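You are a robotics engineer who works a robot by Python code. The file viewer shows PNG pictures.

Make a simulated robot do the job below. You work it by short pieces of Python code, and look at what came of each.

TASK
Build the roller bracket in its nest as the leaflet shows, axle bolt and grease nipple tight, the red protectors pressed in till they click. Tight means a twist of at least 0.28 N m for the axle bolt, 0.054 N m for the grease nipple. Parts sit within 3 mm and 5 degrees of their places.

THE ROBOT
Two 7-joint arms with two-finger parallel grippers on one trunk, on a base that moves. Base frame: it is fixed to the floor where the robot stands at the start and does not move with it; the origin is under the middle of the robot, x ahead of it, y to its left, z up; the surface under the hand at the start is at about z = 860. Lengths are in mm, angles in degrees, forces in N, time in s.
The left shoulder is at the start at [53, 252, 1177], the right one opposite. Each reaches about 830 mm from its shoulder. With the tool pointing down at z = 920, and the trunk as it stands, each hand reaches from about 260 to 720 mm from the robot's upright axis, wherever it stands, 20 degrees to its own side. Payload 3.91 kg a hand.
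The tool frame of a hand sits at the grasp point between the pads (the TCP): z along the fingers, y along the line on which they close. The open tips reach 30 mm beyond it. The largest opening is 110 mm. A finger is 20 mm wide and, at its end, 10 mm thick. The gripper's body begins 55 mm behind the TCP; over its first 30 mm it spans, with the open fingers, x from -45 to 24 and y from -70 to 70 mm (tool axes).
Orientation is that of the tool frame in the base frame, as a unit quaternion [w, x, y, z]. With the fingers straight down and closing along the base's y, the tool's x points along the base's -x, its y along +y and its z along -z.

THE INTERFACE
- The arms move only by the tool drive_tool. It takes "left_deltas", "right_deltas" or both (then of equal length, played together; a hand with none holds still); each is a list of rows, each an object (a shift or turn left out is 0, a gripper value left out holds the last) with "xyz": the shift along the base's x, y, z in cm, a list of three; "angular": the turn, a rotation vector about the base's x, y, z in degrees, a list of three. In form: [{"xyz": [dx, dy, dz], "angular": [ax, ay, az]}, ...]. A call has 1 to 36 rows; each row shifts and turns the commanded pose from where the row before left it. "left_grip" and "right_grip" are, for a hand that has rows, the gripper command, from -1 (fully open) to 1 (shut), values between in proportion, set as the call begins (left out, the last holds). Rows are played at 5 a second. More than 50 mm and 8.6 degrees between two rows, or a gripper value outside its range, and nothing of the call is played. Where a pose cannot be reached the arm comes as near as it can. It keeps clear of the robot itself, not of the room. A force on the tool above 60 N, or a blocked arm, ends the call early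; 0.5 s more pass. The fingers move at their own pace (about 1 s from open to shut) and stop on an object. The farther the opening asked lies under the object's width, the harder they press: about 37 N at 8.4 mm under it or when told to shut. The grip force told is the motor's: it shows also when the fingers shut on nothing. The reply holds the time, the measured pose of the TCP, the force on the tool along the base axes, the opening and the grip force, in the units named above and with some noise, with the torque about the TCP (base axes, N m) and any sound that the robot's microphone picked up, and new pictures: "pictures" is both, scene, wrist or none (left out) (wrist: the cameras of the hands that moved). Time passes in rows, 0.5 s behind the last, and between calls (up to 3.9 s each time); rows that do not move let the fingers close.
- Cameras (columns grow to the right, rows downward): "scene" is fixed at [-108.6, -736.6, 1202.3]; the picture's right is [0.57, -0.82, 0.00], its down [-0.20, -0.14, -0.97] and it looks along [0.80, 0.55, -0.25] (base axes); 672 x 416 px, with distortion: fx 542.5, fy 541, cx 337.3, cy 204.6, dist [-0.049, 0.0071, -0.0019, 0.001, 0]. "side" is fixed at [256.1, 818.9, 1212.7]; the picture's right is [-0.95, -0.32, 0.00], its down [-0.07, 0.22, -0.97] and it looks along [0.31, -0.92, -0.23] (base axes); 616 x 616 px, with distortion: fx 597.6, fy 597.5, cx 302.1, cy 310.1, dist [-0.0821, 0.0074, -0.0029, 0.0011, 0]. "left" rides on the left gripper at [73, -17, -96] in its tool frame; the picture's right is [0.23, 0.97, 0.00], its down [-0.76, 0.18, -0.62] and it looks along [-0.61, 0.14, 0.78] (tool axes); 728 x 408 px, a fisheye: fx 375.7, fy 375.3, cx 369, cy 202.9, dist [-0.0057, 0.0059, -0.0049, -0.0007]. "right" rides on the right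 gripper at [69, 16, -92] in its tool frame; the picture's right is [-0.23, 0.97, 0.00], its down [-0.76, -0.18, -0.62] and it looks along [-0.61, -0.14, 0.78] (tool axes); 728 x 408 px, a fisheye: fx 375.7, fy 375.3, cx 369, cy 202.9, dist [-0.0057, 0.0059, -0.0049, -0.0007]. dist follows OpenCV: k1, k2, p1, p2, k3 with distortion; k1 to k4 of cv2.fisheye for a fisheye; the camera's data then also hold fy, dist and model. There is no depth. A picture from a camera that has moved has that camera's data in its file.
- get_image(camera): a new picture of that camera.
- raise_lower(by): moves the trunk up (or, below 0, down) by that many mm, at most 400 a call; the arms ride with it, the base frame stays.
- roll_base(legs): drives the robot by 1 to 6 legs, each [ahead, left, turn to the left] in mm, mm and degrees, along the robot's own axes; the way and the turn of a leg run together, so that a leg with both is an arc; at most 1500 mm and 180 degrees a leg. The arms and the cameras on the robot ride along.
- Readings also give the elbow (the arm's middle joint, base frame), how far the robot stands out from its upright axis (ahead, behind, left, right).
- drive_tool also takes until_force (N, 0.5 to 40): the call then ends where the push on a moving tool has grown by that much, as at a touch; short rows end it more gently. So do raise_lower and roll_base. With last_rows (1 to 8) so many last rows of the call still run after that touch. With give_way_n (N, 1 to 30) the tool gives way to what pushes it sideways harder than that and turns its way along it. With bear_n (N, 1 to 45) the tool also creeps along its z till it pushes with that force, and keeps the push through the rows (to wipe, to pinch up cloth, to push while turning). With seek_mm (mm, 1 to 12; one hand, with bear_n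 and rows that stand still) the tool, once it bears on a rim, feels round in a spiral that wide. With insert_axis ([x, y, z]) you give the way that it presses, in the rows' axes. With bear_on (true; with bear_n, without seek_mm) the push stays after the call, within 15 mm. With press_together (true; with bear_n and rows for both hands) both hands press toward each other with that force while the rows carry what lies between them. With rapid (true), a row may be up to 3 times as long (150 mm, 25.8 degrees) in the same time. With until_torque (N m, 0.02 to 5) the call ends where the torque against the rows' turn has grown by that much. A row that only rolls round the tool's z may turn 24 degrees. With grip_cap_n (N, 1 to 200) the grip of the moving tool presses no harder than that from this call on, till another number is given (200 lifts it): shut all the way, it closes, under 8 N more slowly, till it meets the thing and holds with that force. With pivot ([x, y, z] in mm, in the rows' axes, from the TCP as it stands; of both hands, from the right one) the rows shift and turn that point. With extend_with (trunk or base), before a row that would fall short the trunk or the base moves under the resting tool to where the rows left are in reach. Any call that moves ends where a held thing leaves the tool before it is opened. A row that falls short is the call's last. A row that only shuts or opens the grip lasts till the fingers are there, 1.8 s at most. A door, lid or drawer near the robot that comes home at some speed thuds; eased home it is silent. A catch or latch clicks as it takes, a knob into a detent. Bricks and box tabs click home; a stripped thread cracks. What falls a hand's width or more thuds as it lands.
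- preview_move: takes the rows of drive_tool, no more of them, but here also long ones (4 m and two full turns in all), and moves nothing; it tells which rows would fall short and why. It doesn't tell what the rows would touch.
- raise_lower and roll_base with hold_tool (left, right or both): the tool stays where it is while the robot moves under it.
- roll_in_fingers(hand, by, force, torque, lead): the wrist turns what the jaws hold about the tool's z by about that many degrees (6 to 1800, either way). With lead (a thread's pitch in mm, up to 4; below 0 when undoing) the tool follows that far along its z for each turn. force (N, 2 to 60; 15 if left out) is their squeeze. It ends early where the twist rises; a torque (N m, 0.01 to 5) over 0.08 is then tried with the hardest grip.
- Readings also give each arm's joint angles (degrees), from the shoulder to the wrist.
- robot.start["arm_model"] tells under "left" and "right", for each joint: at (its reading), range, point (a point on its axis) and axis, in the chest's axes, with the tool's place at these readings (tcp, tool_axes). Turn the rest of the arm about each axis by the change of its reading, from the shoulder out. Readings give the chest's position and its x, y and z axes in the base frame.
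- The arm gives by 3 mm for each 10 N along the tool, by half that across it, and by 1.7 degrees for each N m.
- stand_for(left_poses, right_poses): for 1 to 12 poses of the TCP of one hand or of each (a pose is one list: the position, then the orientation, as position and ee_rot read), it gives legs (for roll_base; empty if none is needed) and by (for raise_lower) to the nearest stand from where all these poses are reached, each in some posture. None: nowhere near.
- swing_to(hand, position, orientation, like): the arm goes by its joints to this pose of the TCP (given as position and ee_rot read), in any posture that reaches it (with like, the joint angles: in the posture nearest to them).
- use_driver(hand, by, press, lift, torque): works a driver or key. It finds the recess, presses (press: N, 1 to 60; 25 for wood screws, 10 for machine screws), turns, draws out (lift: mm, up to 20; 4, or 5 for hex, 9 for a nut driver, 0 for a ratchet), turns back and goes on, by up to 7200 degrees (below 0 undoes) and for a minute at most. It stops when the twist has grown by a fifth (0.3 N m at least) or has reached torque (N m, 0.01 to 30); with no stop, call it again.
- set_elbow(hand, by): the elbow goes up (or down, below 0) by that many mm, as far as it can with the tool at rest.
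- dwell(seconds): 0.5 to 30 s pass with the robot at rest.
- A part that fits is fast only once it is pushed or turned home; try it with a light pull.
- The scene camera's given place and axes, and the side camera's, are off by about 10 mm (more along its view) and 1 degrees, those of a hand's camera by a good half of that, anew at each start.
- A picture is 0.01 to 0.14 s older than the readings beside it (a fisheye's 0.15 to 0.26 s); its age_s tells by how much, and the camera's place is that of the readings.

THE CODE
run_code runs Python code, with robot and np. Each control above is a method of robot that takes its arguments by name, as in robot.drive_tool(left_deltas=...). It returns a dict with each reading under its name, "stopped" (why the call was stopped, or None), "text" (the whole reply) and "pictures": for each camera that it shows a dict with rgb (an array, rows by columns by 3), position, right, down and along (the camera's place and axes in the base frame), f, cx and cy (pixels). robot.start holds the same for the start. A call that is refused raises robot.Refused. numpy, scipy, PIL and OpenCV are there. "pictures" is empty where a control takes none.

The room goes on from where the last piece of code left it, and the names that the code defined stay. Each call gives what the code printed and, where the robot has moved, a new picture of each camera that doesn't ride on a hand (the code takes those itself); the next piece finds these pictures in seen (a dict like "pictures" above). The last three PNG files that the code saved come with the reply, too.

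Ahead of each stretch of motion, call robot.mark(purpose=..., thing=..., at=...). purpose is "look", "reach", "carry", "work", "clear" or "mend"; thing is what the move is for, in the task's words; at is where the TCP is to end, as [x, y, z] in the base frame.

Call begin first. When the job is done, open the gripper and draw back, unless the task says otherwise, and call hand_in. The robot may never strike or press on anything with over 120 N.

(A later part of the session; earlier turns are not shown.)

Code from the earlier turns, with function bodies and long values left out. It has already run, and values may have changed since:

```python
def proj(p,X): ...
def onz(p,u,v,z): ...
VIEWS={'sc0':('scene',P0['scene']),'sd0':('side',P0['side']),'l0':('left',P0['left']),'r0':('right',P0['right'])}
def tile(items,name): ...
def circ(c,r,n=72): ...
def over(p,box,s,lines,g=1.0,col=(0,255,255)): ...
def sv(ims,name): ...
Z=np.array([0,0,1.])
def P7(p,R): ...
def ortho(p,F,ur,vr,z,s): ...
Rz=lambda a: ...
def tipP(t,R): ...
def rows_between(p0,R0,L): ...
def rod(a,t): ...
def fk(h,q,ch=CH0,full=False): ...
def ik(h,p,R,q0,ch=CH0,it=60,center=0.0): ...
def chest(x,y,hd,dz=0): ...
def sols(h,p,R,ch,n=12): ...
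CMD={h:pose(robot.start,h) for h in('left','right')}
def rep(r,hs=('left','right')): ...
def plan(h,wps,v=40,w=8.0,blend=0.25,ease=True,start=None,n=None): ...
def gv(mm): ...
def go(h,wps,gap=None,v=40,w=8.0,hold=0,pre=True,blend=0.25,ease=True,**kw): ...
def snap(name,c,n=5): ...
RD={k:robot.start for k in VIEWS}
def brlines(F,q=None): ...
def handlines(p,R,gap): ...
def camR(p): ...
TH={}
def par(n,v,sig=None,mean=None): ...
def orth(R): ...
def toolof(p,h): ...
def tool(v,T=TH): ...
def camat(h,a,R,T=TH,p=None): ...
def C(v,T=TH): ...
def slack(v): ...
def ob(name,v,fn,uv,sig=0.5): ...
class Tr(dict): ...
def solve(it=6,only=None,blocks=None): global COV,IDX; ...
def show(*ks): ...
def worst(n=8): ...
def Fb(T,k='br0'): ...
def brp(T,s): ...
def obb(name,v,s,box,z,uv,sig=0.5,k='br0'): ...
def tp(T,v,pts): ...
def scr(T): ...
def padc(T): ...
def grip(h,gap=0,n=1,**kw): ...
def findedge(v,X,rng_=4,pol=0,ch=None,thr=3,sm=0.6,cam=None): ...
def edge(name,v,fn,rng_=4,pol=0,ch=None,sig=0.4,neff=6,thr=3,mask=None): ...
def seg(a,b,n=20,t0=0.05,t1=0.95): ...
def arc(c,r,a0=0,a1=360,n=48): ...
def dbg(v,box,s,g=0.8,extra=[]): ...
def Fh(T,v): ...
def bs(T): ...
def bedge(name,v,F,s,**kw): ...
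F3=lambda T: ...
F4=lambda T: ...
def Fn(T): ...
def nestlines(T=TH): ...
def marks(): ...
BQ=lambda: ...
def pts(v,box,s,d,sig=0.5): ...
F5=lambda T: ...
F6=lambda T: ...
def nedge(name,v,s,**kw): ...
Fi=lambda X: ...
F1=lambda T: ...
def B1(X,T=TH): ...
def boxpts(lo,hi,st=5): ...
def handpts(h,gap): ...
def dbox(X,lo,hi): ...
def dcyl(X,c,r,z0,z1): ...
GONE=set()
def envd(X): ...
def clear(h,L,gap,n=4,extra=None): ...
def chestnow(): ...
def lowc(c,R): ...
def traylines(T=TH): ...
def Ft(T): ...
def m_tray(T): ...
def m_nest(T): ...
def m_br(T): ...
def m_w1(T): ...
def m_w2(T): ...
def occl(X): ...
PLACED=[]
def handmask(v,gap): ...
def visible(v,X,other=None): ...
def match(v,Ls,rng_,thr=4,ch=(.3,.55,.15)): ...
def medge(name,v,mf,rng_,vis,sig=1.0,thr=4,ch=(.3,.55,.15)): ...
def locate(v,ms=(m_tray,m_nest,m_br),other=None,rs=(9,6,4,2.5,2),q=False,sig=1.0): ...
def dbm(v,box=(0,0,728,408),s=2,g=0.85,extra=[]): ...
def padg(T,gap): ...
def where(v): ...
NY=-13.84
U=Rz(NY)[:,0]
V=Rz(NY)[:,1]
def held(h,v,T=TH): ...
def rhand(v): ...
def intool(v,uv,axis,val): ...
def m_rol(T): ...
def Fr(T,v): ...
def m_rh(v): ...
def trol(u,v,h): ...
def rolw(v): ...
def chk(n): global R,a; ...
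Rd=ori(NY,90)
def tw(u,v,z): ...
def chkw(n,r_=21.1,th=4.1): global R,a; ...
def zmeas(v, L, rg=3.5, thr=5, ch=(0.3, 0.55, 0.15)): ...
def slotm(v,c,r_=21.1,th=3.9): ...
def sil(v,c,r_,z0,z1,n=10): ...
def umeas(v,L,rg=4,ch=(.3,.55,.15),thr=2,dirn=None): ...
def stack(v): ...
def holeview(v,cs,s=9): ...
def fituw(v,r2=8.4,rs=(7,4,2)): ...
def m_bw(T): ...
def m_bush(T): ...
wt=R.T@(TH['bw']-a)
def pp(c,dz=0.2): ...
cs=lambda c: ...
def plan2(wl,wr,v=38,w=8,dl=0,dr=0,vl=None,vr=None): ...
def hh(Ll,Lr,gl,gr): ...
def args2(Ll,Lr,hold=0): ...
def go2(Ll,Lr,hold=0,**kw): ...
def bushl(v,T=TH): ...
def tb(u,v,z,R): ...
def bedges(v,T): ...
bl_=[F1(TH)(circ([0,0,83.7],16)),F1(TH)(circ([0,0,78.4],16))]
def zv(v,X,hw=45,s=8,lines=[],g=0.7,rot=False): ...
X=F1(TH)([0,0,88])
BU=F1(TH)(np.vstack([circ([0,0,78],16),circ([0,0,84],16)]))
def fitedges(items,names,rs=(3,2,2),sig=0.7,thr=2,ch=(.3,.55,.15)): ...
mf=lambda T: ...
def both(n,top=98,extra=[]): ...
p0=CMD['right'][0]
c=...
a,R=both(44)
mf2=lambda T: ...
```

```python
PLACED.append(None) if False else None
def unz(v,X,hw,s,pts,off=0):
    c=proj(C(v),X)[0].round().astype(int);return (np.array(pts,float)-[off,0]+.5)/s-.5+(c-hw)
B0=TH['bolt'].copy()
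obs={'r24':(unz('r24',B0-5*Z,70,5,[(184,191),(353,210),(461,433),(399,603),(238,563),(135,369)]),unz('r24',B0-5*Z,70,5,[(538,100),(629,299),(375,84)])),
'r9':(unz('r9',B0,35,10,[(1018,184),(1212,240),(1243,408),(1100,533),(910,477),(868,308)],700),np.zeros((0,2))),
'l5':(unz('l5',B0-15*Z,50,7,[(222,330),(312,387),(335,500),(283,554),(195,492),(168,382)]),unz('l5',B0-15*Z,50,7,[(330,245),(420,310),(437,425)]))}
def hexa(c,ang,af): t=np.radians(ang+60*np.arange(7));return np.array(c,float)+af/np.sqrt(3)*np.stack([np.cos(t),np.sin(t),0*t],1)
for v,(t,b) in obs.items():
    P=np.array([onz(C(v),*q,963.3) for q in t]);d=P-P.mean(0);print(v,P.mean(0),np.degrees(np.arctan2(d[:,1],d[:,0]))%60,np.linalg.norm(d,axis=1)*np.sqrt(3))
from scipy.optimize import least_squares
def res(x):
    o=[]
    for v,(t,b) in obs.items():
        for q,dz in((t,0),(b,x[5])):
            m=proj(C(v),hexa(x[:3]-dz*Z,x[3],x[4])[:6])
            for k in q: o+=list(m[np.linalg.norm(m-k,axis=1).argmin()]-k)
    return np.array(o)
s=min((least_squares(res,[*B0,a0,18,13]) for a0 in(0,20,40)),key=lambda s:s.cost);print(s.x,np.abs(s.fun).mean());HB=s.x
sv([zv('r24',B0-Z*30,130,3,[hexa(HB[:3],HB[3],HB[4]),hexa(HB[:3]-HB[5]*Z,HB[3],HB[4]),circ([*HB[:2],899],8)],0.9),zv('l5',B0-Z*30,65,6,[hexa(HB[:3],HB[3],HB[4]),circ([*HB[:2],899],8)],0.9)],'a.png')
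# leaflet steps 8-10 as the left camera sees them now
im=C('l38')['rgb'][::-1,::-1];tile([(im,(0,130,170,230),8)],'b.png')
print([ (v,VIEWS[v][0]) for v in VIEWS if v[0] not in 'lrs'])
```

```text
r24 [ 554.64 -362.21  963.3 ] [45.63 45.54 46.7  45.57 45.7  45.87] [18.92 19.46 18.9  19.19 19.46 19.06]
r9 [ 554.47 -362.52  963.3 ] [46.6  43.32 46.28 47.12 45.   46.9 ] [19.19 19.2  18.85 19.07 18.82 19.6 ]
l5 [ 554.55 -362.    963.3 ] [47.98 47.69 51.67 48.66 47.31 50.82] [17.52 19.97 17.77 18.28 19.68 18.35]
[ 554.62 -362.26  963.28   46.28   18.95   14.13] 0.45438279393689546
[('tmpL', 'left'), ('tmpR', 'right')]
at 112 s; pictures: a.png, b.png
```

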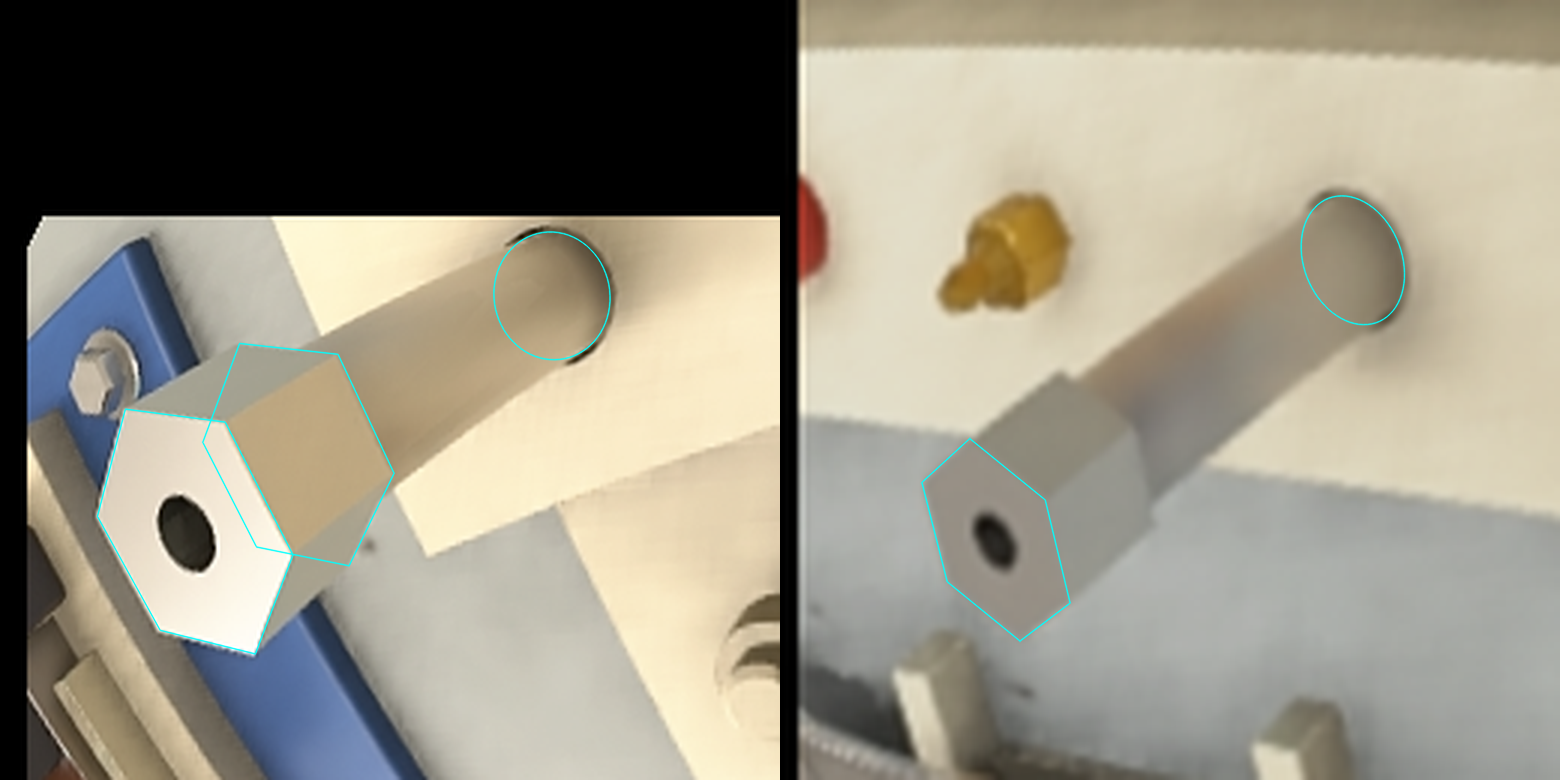

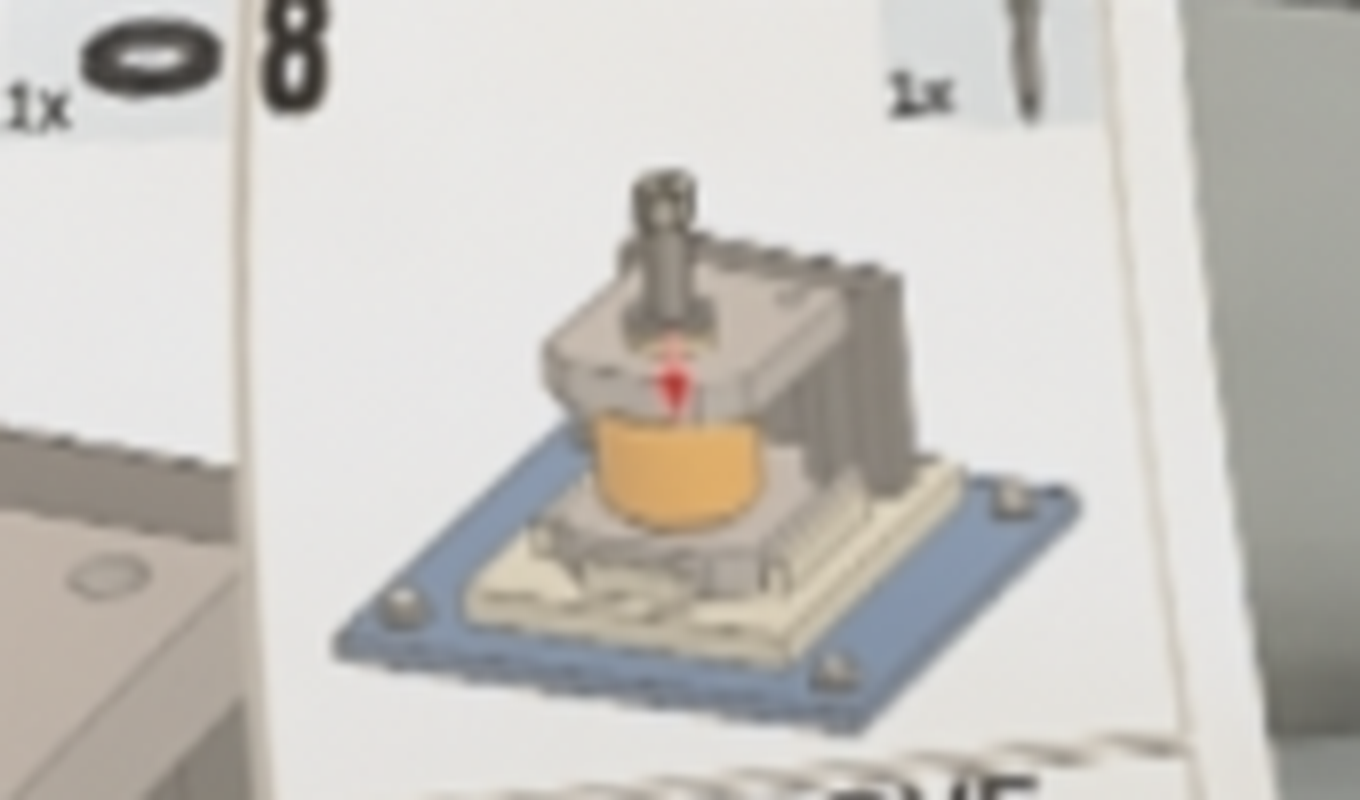

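```python
TH['bolt']=HB[:3].copy();p0=CMD['right'][0];e0=1.2*U+1.0*V+0.3*Z
gb=HB[:3]+Z*(31.3-11.2)
w=[(p0+Z*32,Rd),(gb-e0+Z*48,Rd),(gb-e0+Z*10,Rd)]
rows,L=plan('right',w);print(len(rows),clear('right',L,42,4))
robot.mark(purpose='reach',thing='axle bolt',at=list(map(float,gb)))
r=go('right',w,gap=36,hold=3)
snap('r45','right');snap('l45','left')
BO=np.vstack([circ(HB[:3],11),circ([*HB[:2],899],9)])
locate('r45',other=[BO]);a,R=where('r45');print('tcp-goal',(a-gb)@Rz(NY))
locate('l45',other=rhand('r45')+[BU])
sv([dbm('r45',s=1),zv('r45',HB[:3],45,6,[hexa(HB[:3],HB[3],HB[4])],0.9)],'a.png');sv([zv('l45',F1(TH)([0,0,55]),75,6,[],rot=True)],'b.png')
```

```text
10 [(('fing', 'bolt'), (9.0, 9)), (('fing', 'upper'), (19.1, 0)), (('fing', 'back'), (41.6, 0)), (('fing', 'nip'), (49.1, 9))]
t 114.5 stopped: None
right [ 554.5 -360.5  994.2] err [1.29 2.44 1.12] rot err [-0.01 -0.11  0.06] F [0.4, 0.0, 0.5] M [-0.01, 0.01, 0.0] gap 35.8 0.2 q [106.1, 25.5, -79.1, 87.5, 83.7, -97.8, -122.2]
  >> left_mean force: [-0.29, 0.2, -0.11]
  >> right_mean force: [-0.25, 0.08, -0.33]
  >> right joints allow a turn about the tool's z of: [300.0, -50.0]
r45 395 med 0.31 d_r45 [0.13 1.84 1.1  0.07 0.2  0.04] +- [0.13 0.16 0.12 0.04 0.06 0.03]
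r45 true-cmd uvz [ 0.98  2.64 -0.12] rot uvz [-0.13  0.21  0.15]
tcp-goal [-0.22  1.64  9.58]
l45 231 med 0.33 d_l45 [-0.15  0.79 -0.01 -0.04  0.11 -0.22] +- [0.33 0.29 0.26 0.1  0.06 0.12]
at 115 s; pictures: scene, side, a.png, b.png
```

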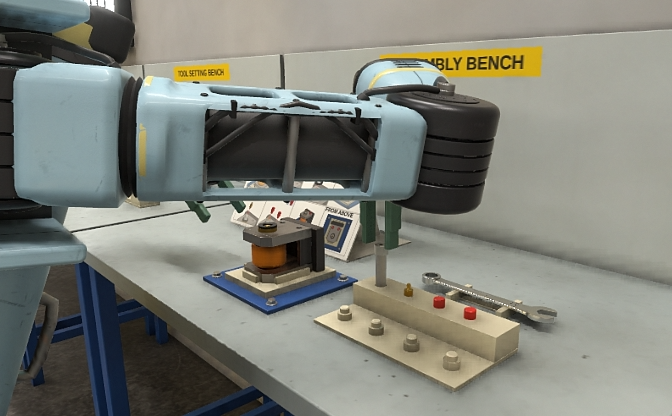

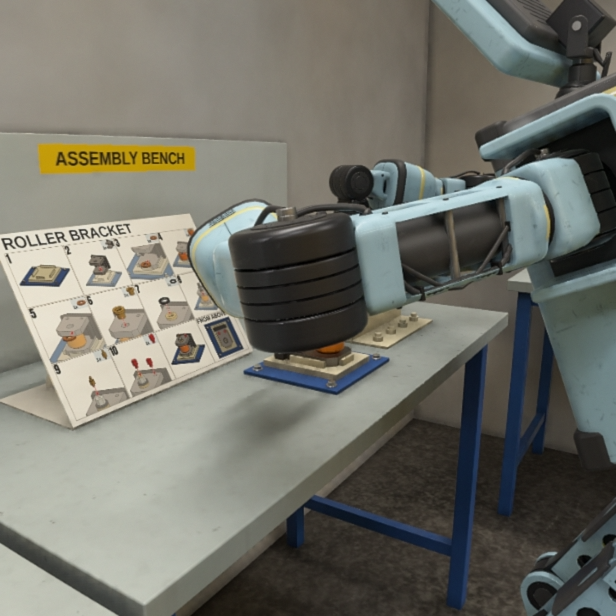

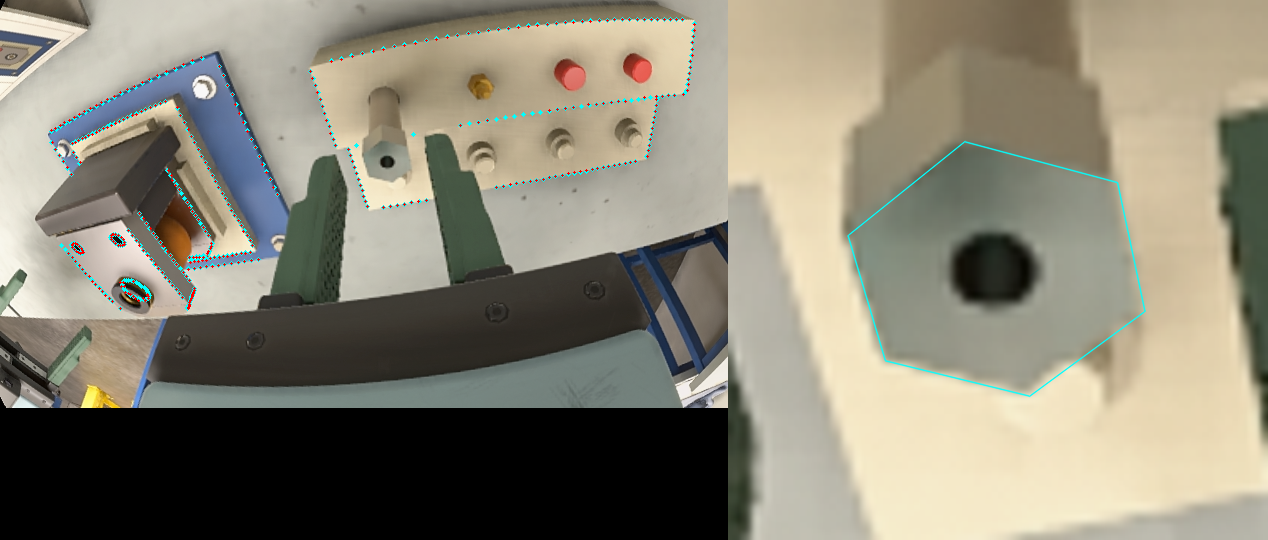

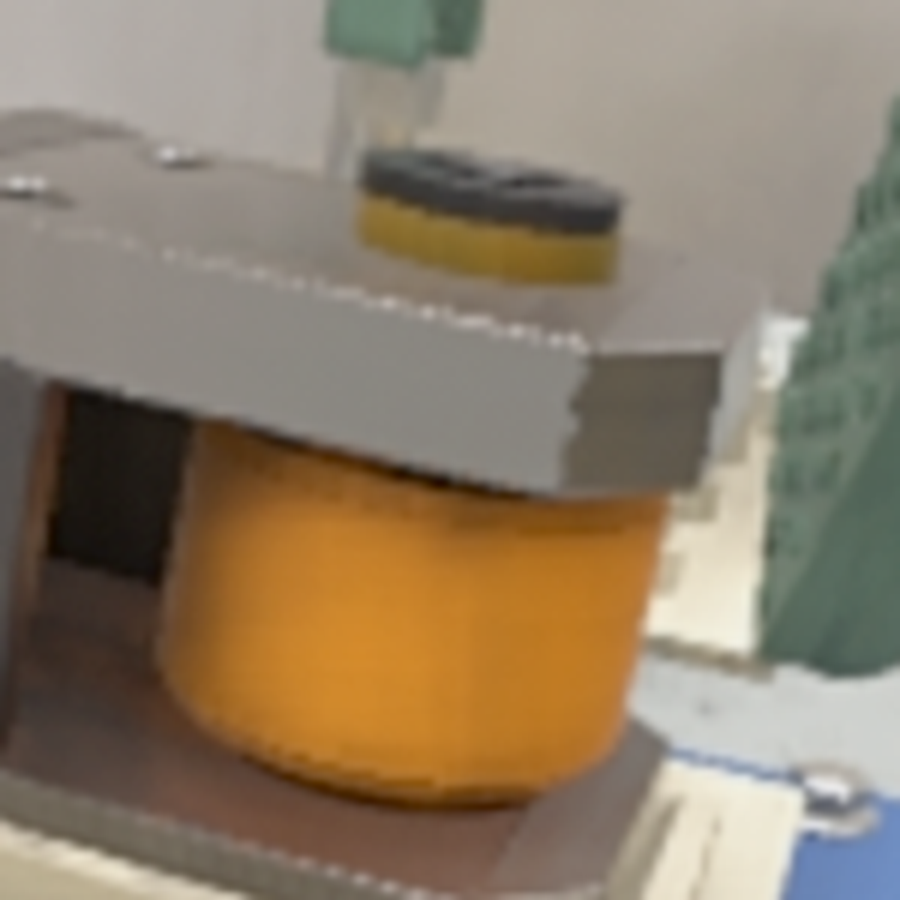

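```python
ims=[]
for n in(41,44):
    a,R=tool('r%d'%n);g=RD['r%d'%n]['right_finger_gap']
    ims.append(zv('l%d'%n,a+R@[0,0,10],45,8,handlines(a+0.35*V,R,g)[:4],rot=True))
sv(ims,'a.png')
a,R=tool('r45');sv([over(C('r45'),(270,100,520,300),5,handlines(a+0.35*V,R,35.8)[:4],0.8)],'b.png')
```

```text
at 115 s; pictures: a.png, b.png
```

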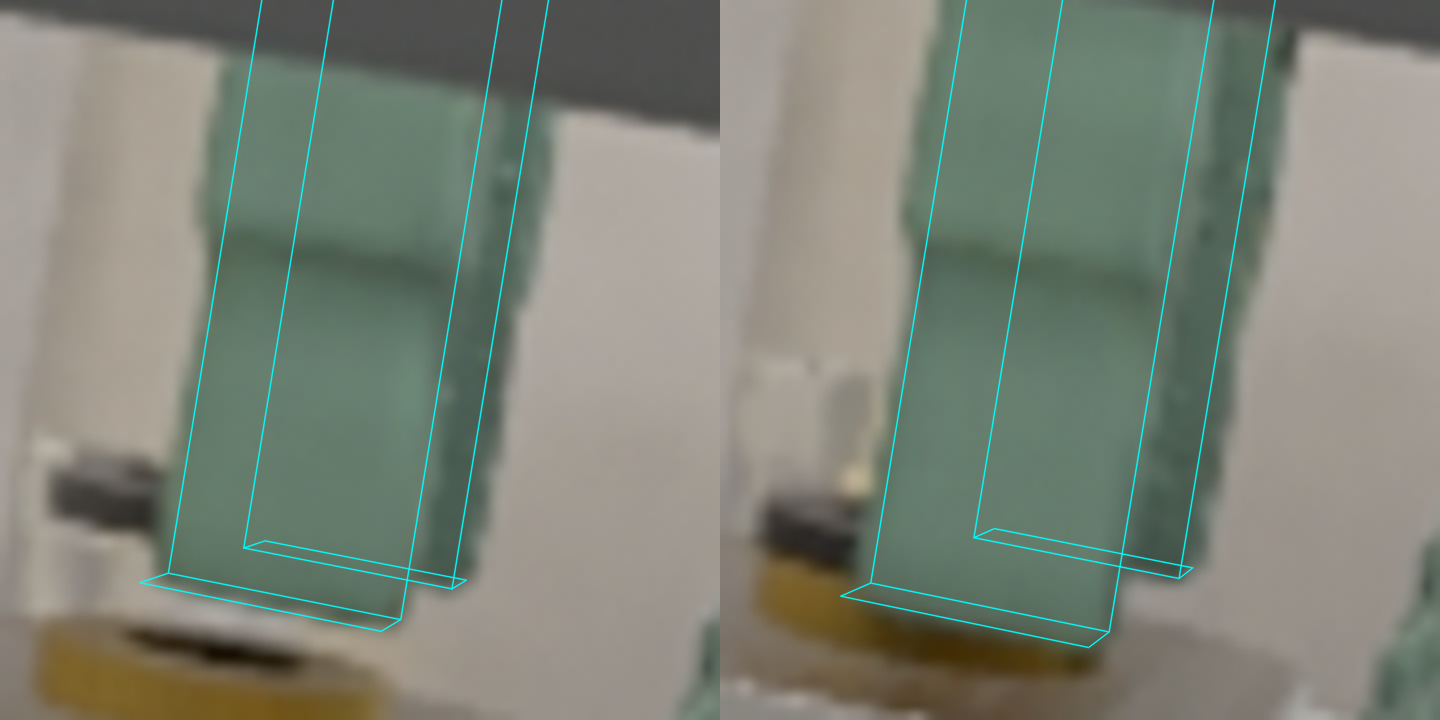

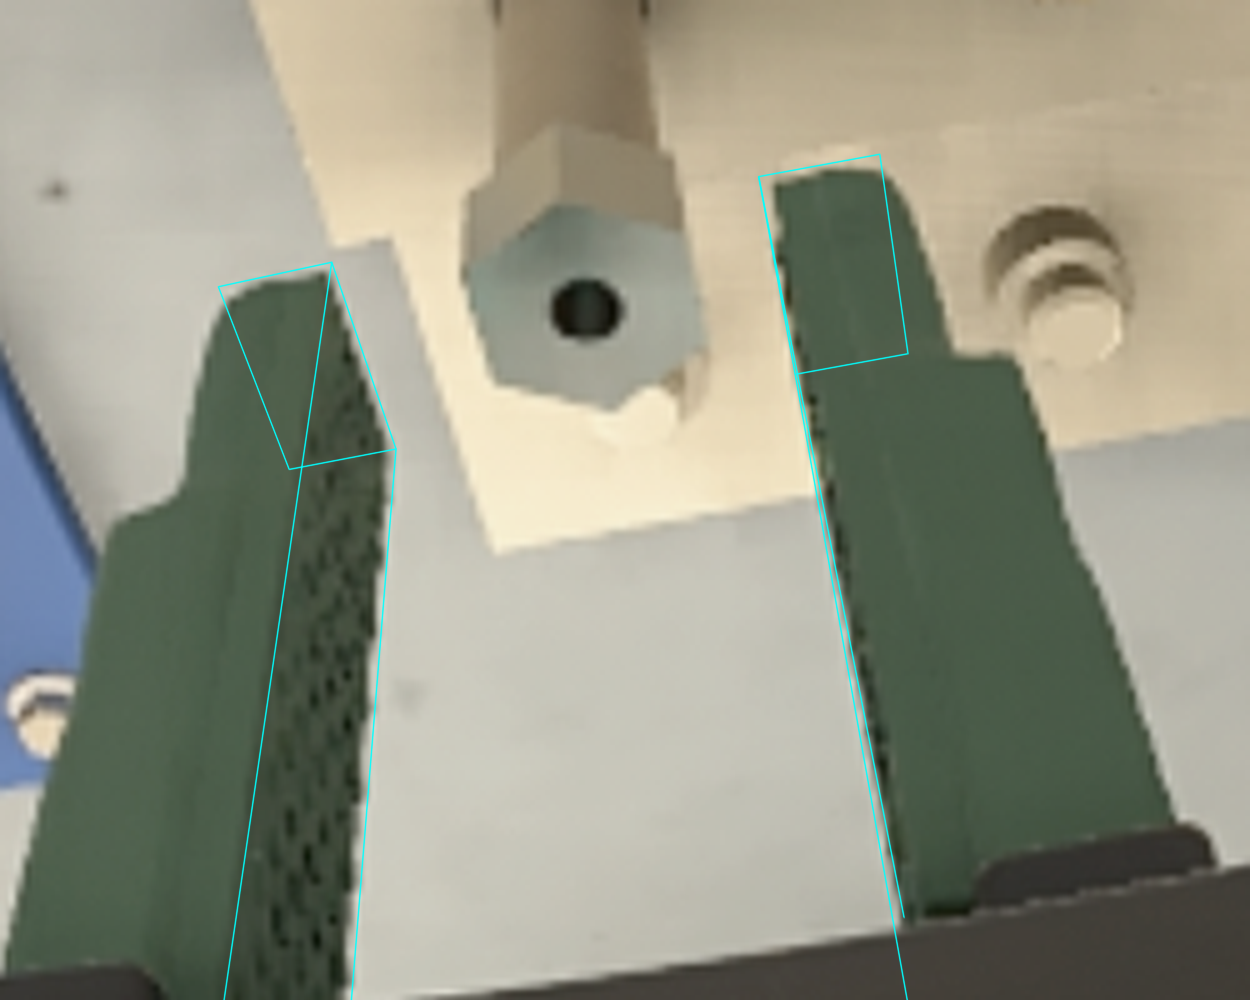

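```python
p0=CMD['right'][0];AX=np.array([-0.4,-0.3,0])  # real finger axis in my right tool frame
r=go('right',[(p0+0.6*U-1.5*V-10.6*Z,Rd)],gap=26,v=15,hold=0)
r=grip('right',0,3,grip_cap_n=200)
snap('r46','right');locate('r46',other=[BO]);a,R=where('r46');print('axis-bolt',(a+R@AX-HB[:3])@Rz(NY))
sv([dbm('r46',s=1),zv('r46',HB[:3]-20*Z,70,6,[hexa(HB[:3],HB[3],HB[4]),circ([*HB[:2],899],8)],0.9)],'a.png')
```

```text
t 115.7 stopped: None
right [ 555.3 -362.9  983.4] err [1.86 1.64 0.92] rot err [-0.01 -0.11  0.06] F [0.2, 1.2, -0.9] M [0.03, -0.01, 0.0] gap 25.5 0.1 q [105.2, 25.7, -79.4, 87.3, 82.9, -96.9, -122.7]
  >> right joints allow a turn about the tool's z of: [300.0, -50.0]
t 116.7 stopped: None
right [ 555.3 -362.9  983.3] err [1.86 1.64 0.82] rot err [-0.01 -0.11  0.06] F [0.0, -0.6, 0.2] M [0.0, -0.01, -0.01] gap 18.4 36.7 q [105.2, 25.7, -79.4, 87.3, 82.8, -96.9, -122.7]
  >> left_mean force: [0.12, -0.09, -0.08]
  >> right_mean force: [-0.01, 0.09, 0.03]
  >> right joints allow a turn about the tool's z of: [300.0, -50.0]
r46 380 med 0.29 d_r46 [-0.16  1.55  0.1   0.07  0.24  0.06] +- [0.12 0.17 0.12 0.04 0.06 0.03]
r46 true-cmd uvz [1.57 2.24 0.59] rot uvz [-0.13  0.18  0.2 ]
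axis-bolt [ 0.57  0.04 19.8 ]
at 117 s; pictures: scene, side, a.png
```

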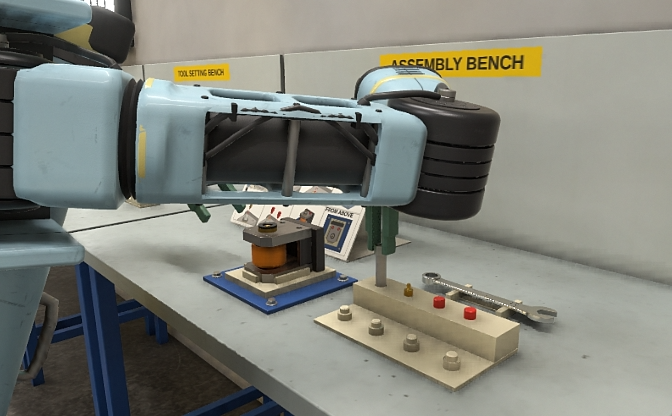

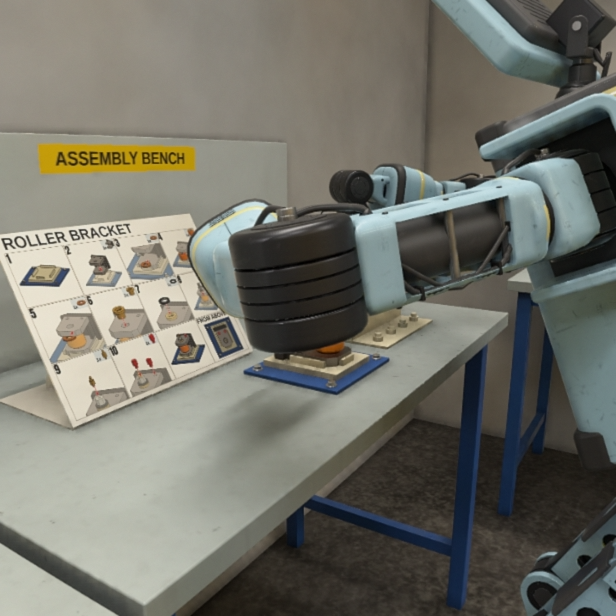

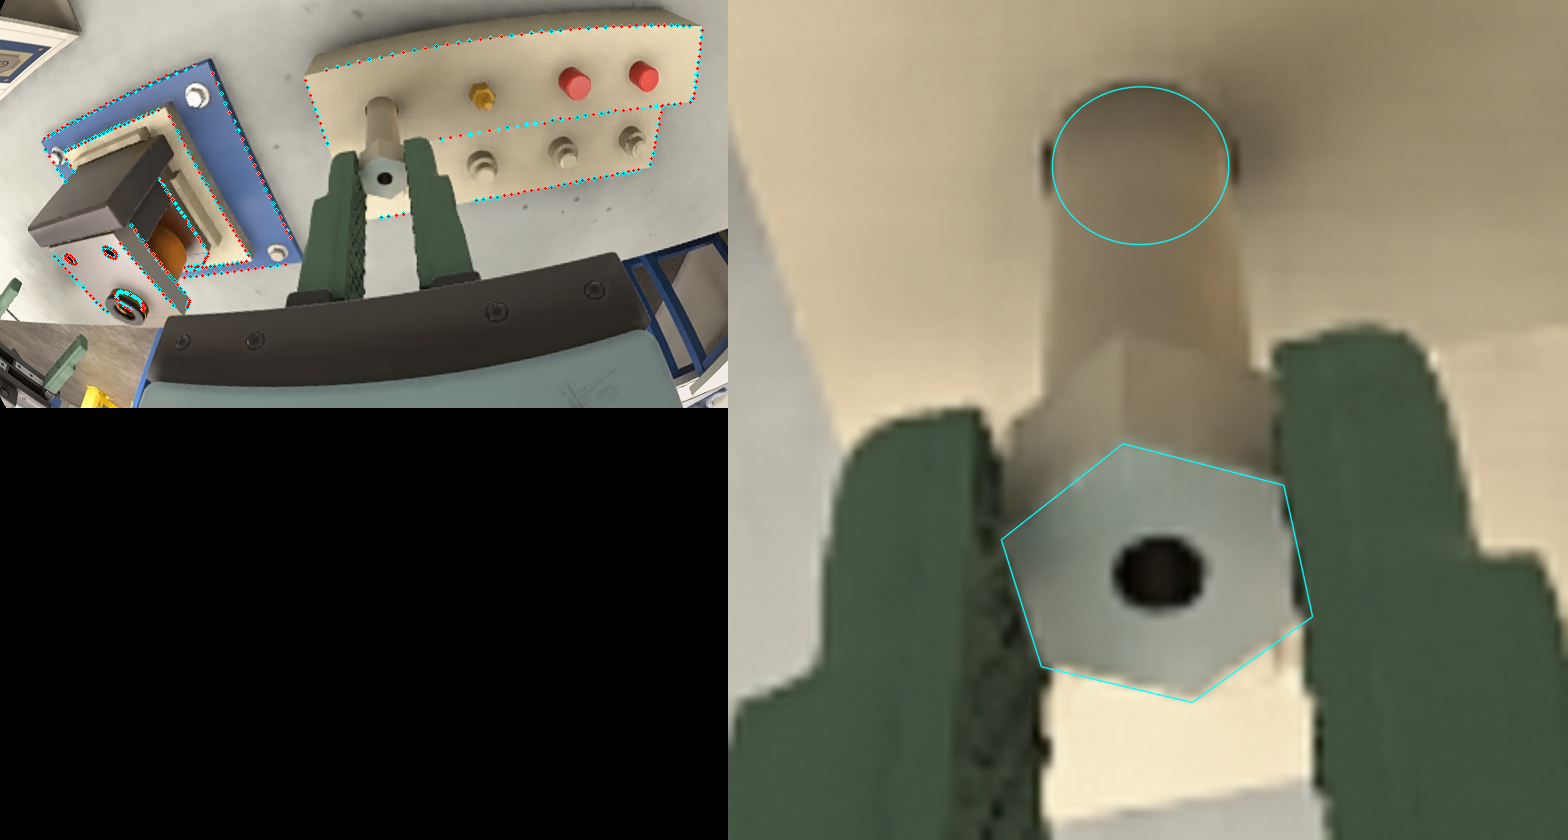

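```python
GONE.add('bolt');hb=R.T@(HB[:3]-a);RB=R.copy();print(hb)
bopts=np.vstack([circ([0,0,-z],8,12) for z in range(14,104,8)]+[circ([0,0,-103],6,12)])@RB+hb
p0=CMD['right'][0];e0=1.5*U+1.5*V+0.6*Z
pb=F1(TH)([0,0,87.6+98.3+8])-Rd@hb-e0
w=[(p0+Z*85,Rd),(p0+Z*132+V*60,Rd),(pb+Z*20-V*15,Rd),(pb,Rd)]
rows,L=plan('right',w,v=35);print(len(rows),clear('right',L[3:],19,4,bopts));print([ (l[0]-p0).round(1) for l in L[:4]])
t=robot.preview_move(right_deltas=rows)['text'];print(t)
if 'every row is in reach' in t:
    robot.mark(purpose='carry',thing='axle bolt',at=list(map(float,pb-Z*80)))
    r=go('right',w,v=35,hold=3)
    a,R=both(47,top=190)
    print('bolt top',B1(a+R@hb),'tip',B1(a+R@(hb+np.array([0,0,-98.3])@RB)))
    def boltl(a,R): return [(l@RB+hb)@R.T+a for l in(circ([0,0,-98.3],6),circ([0,0,-84],8),circ([0,0,-64.3],8),hexa([0,0,0],HB[3],19))]
    sv([dbm('r47',s=1),dbm('l47',s=1)],'a.png')
    X2=F1(TH)([0,0,100])
    sv([zv('r47',X2,45,8),zv('r47',X2,45,8,boltl(a,R))],'b.png');sv([zv('l47',X2,45,8,rot=True),zv('l47',X2,45,8,boltl(a,R),rot=True)],'c.png')
```

```text
[-0.91 -0.3  19.8 ]
12 [(('held', 'upper'), (12.5, 8)), (('held', 'back'), (32.7, 8)), (('held', 'tray'), (52.3, 0)), (('held', 'nip'), (62.7, 0))]
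[array([ 0. ,  0. , 10.9]), array([ 0. ,  0. , 32.7]), array([ 0.4,  1.7, 64.6]), array([ 3.3, 13.2, 91.6])]
every row is in reach
t 119.8 stopped: None
right [ 538.3 -153.3 1091.7] err [ 0.33  1.19 -0.71] rot err [-0.01 -0.11  0.06] F [-0.4, 0.0, -1.8] M [0.0, -0.03, 0.02] gap 18.4 36.9 q [121.6, -1.1, -82.7, 77.9, 97.3, -98.8, -103.1]
  >> left_mean force: [0.21, -0.17, -0.02]
  >> right_mean force: [0.07, 0.41, -1.97]
  >> right joints allow a turn about the tool's z of: [280.0, -70.0]
r47 186 med 0.19 d_r47 [-0.27 -0.25  0.66 -0.07  0.11 -0.13] +- [0.4  0.26 0.33 0.08 0.13 0.06]
r47 true-cmd uvz [-0.37  1.69 -1.43] rot uvz [-0.11  0.03  0.01]
l47 241 med 0.33 d_l47 [-0.25  0.7  -0.8  -0.26  0.1  -0.27] +- [0.33 0.28 0.26 0.1  0.06 0.12]
bolt top [ -1.88   0.15 191.87] tip [-1.61  0.17 93.57]
at 120 s; pictures: scene, side, a.png, b.png, c.png
```

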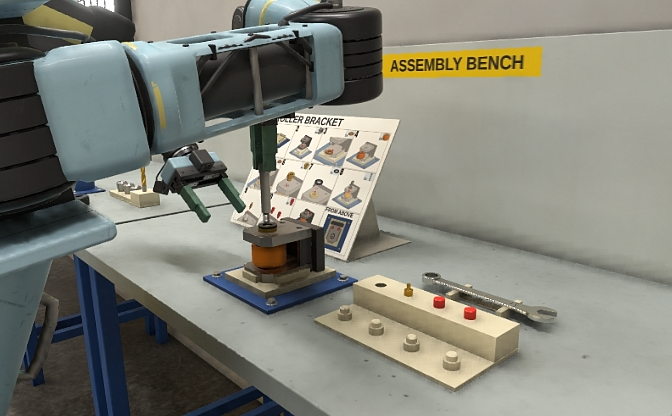

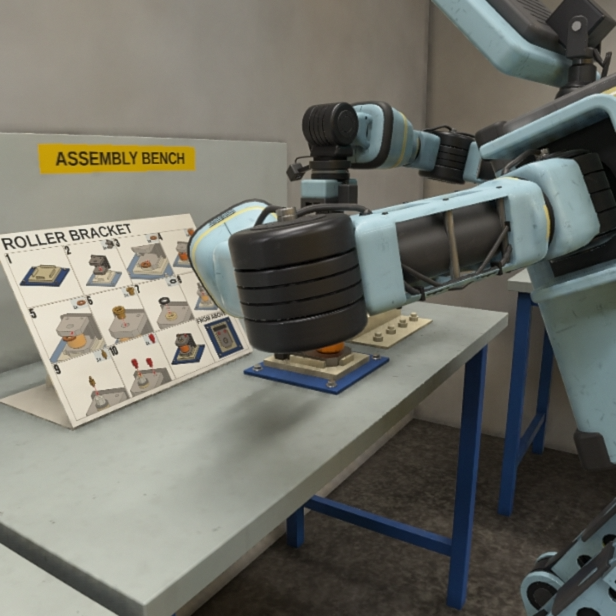

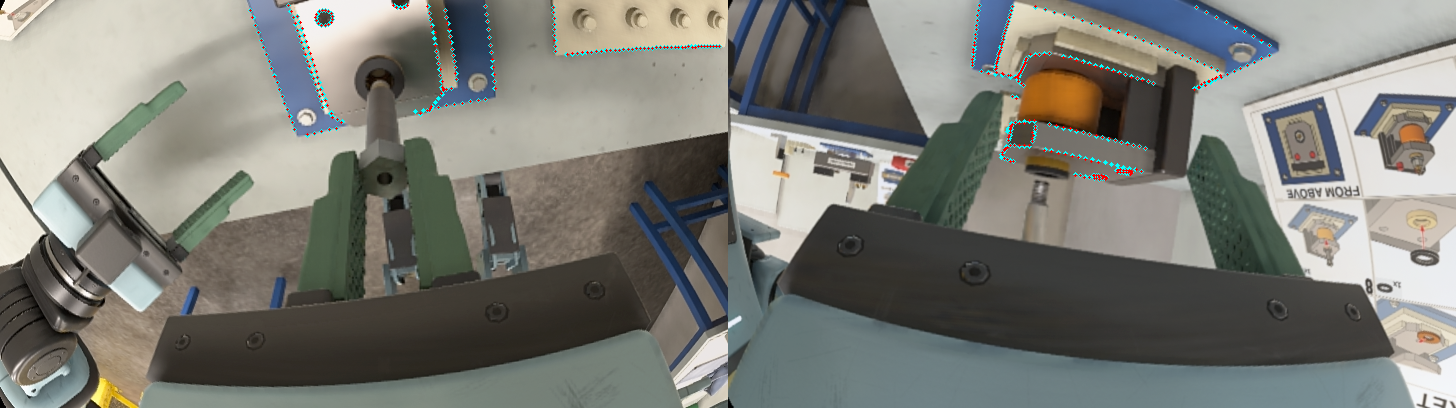

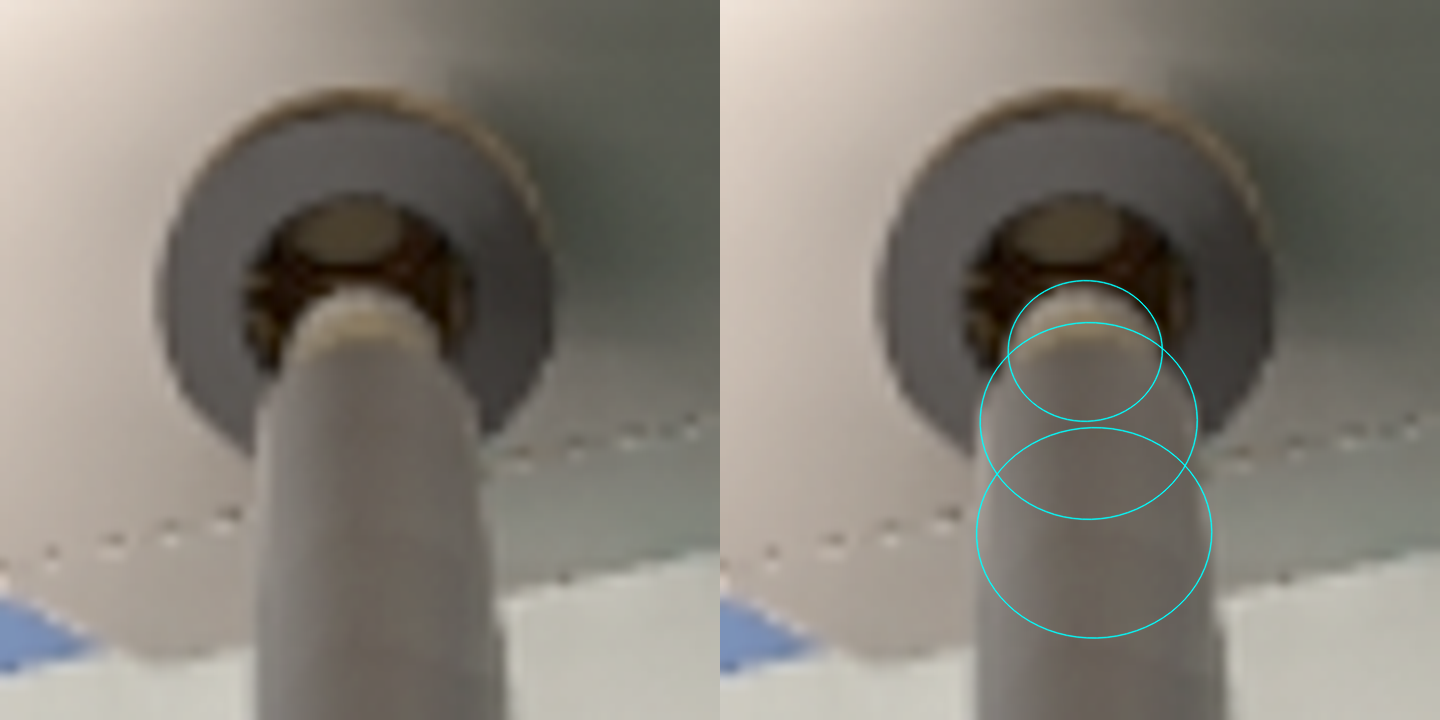

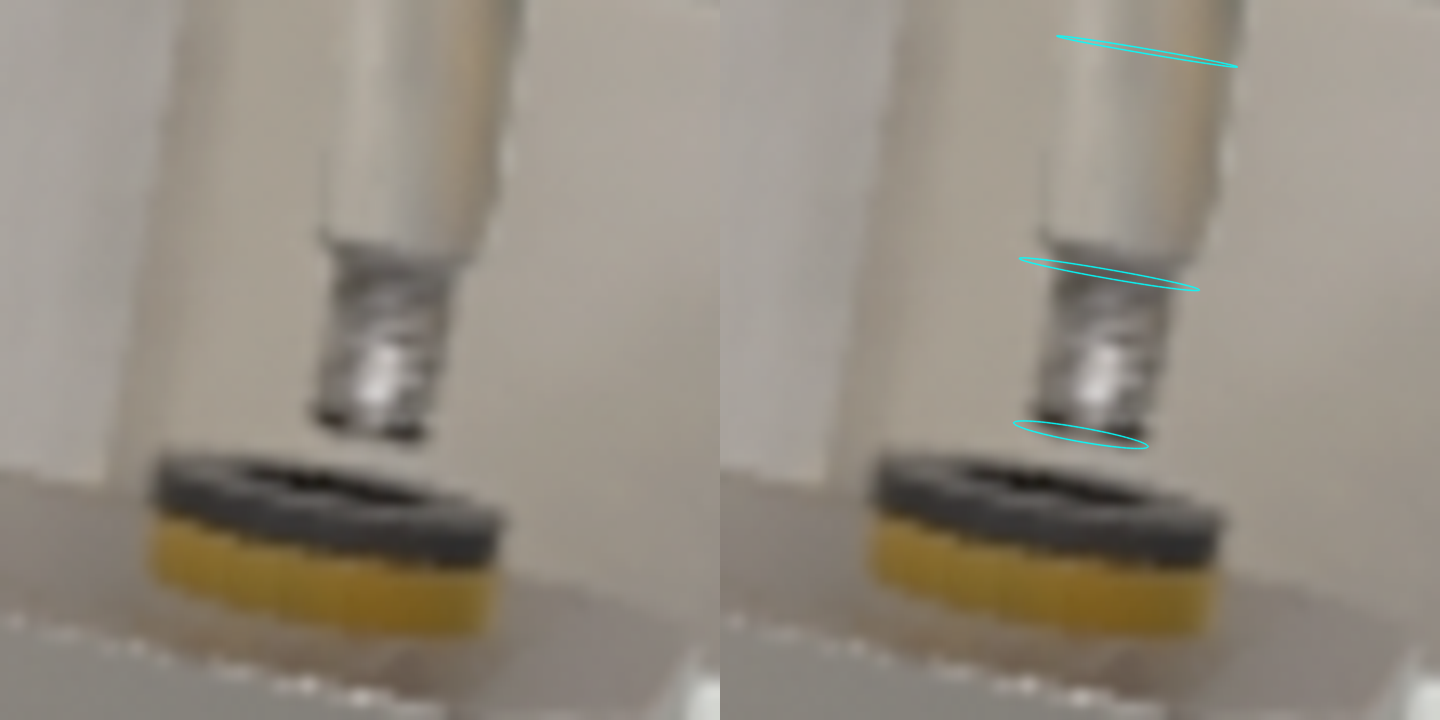

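```python
p0=CMD['right'][0];c=1.6*U-0.0*V
r=go('right',[(p0+c-4*Z,Rd),(p0+c-17*Z,Rd)],v=5,hold=2,until_force=5)
a,R=both(48,top=175)
print('bolt top',B1(a+R@hb),'tip',B1(a+R@(hb+np.array([0,0,-98.3])@RB)))
axl=[F1(TH)(circ([0,0,z],8)) for z in(87.6,100,115,130)]
sv([zv('r48',X2,45,8),zv('r48',X2,45,8,axl)],'b.png');sv([zv('l48',X2,45,8,rot=True),zv('l48',X2,45,8,axl+bl_[:1],rot=True)],'c.png')
```

```text
t 121.6 stopped: None
right [ 540.  -153.1 1076.3] err [0.48 1.78 0.89] rot err [-0.01 -0.11  0.06] F [-0.4, 0.3, -1.1] M [0.01, 0.01, 0.0] gap 18.4 36.3 q [120.1, -0.9, -83.5, 78.3, 96.0, -97.7, -103.2]
  >> left_mean force: [0.2, -0.23, 0.49]
  >> right_mean force: [0.14, -0.04, -1.32]
  >> right joints allow a turn about the tool's z of: [280.0, -60.0]
r48 192 med 0.21 d_r48 [ 0.31  0.5   0.31  0.16  0.21 -0.15] +- [0.33 0.22 0.29 0.07 0.12 0.05]
r48 true-cmd uvz [ 1.    0.93 -0.13] rot uvz [-0.08  0.17  0.04]
l48 246 med 0.31 d_l48 [ 0.07  0.4  -0.91 -0.22  0.15 -0.3 ] +- [0.33 0.28 0.26 0.1  0.06 0.12]
bolt top [  1.04  -0.6  176.17] tip [ 1.06 -0.52 77.87]
at 122 s; pictures: scene, side, b.png, c.png
```

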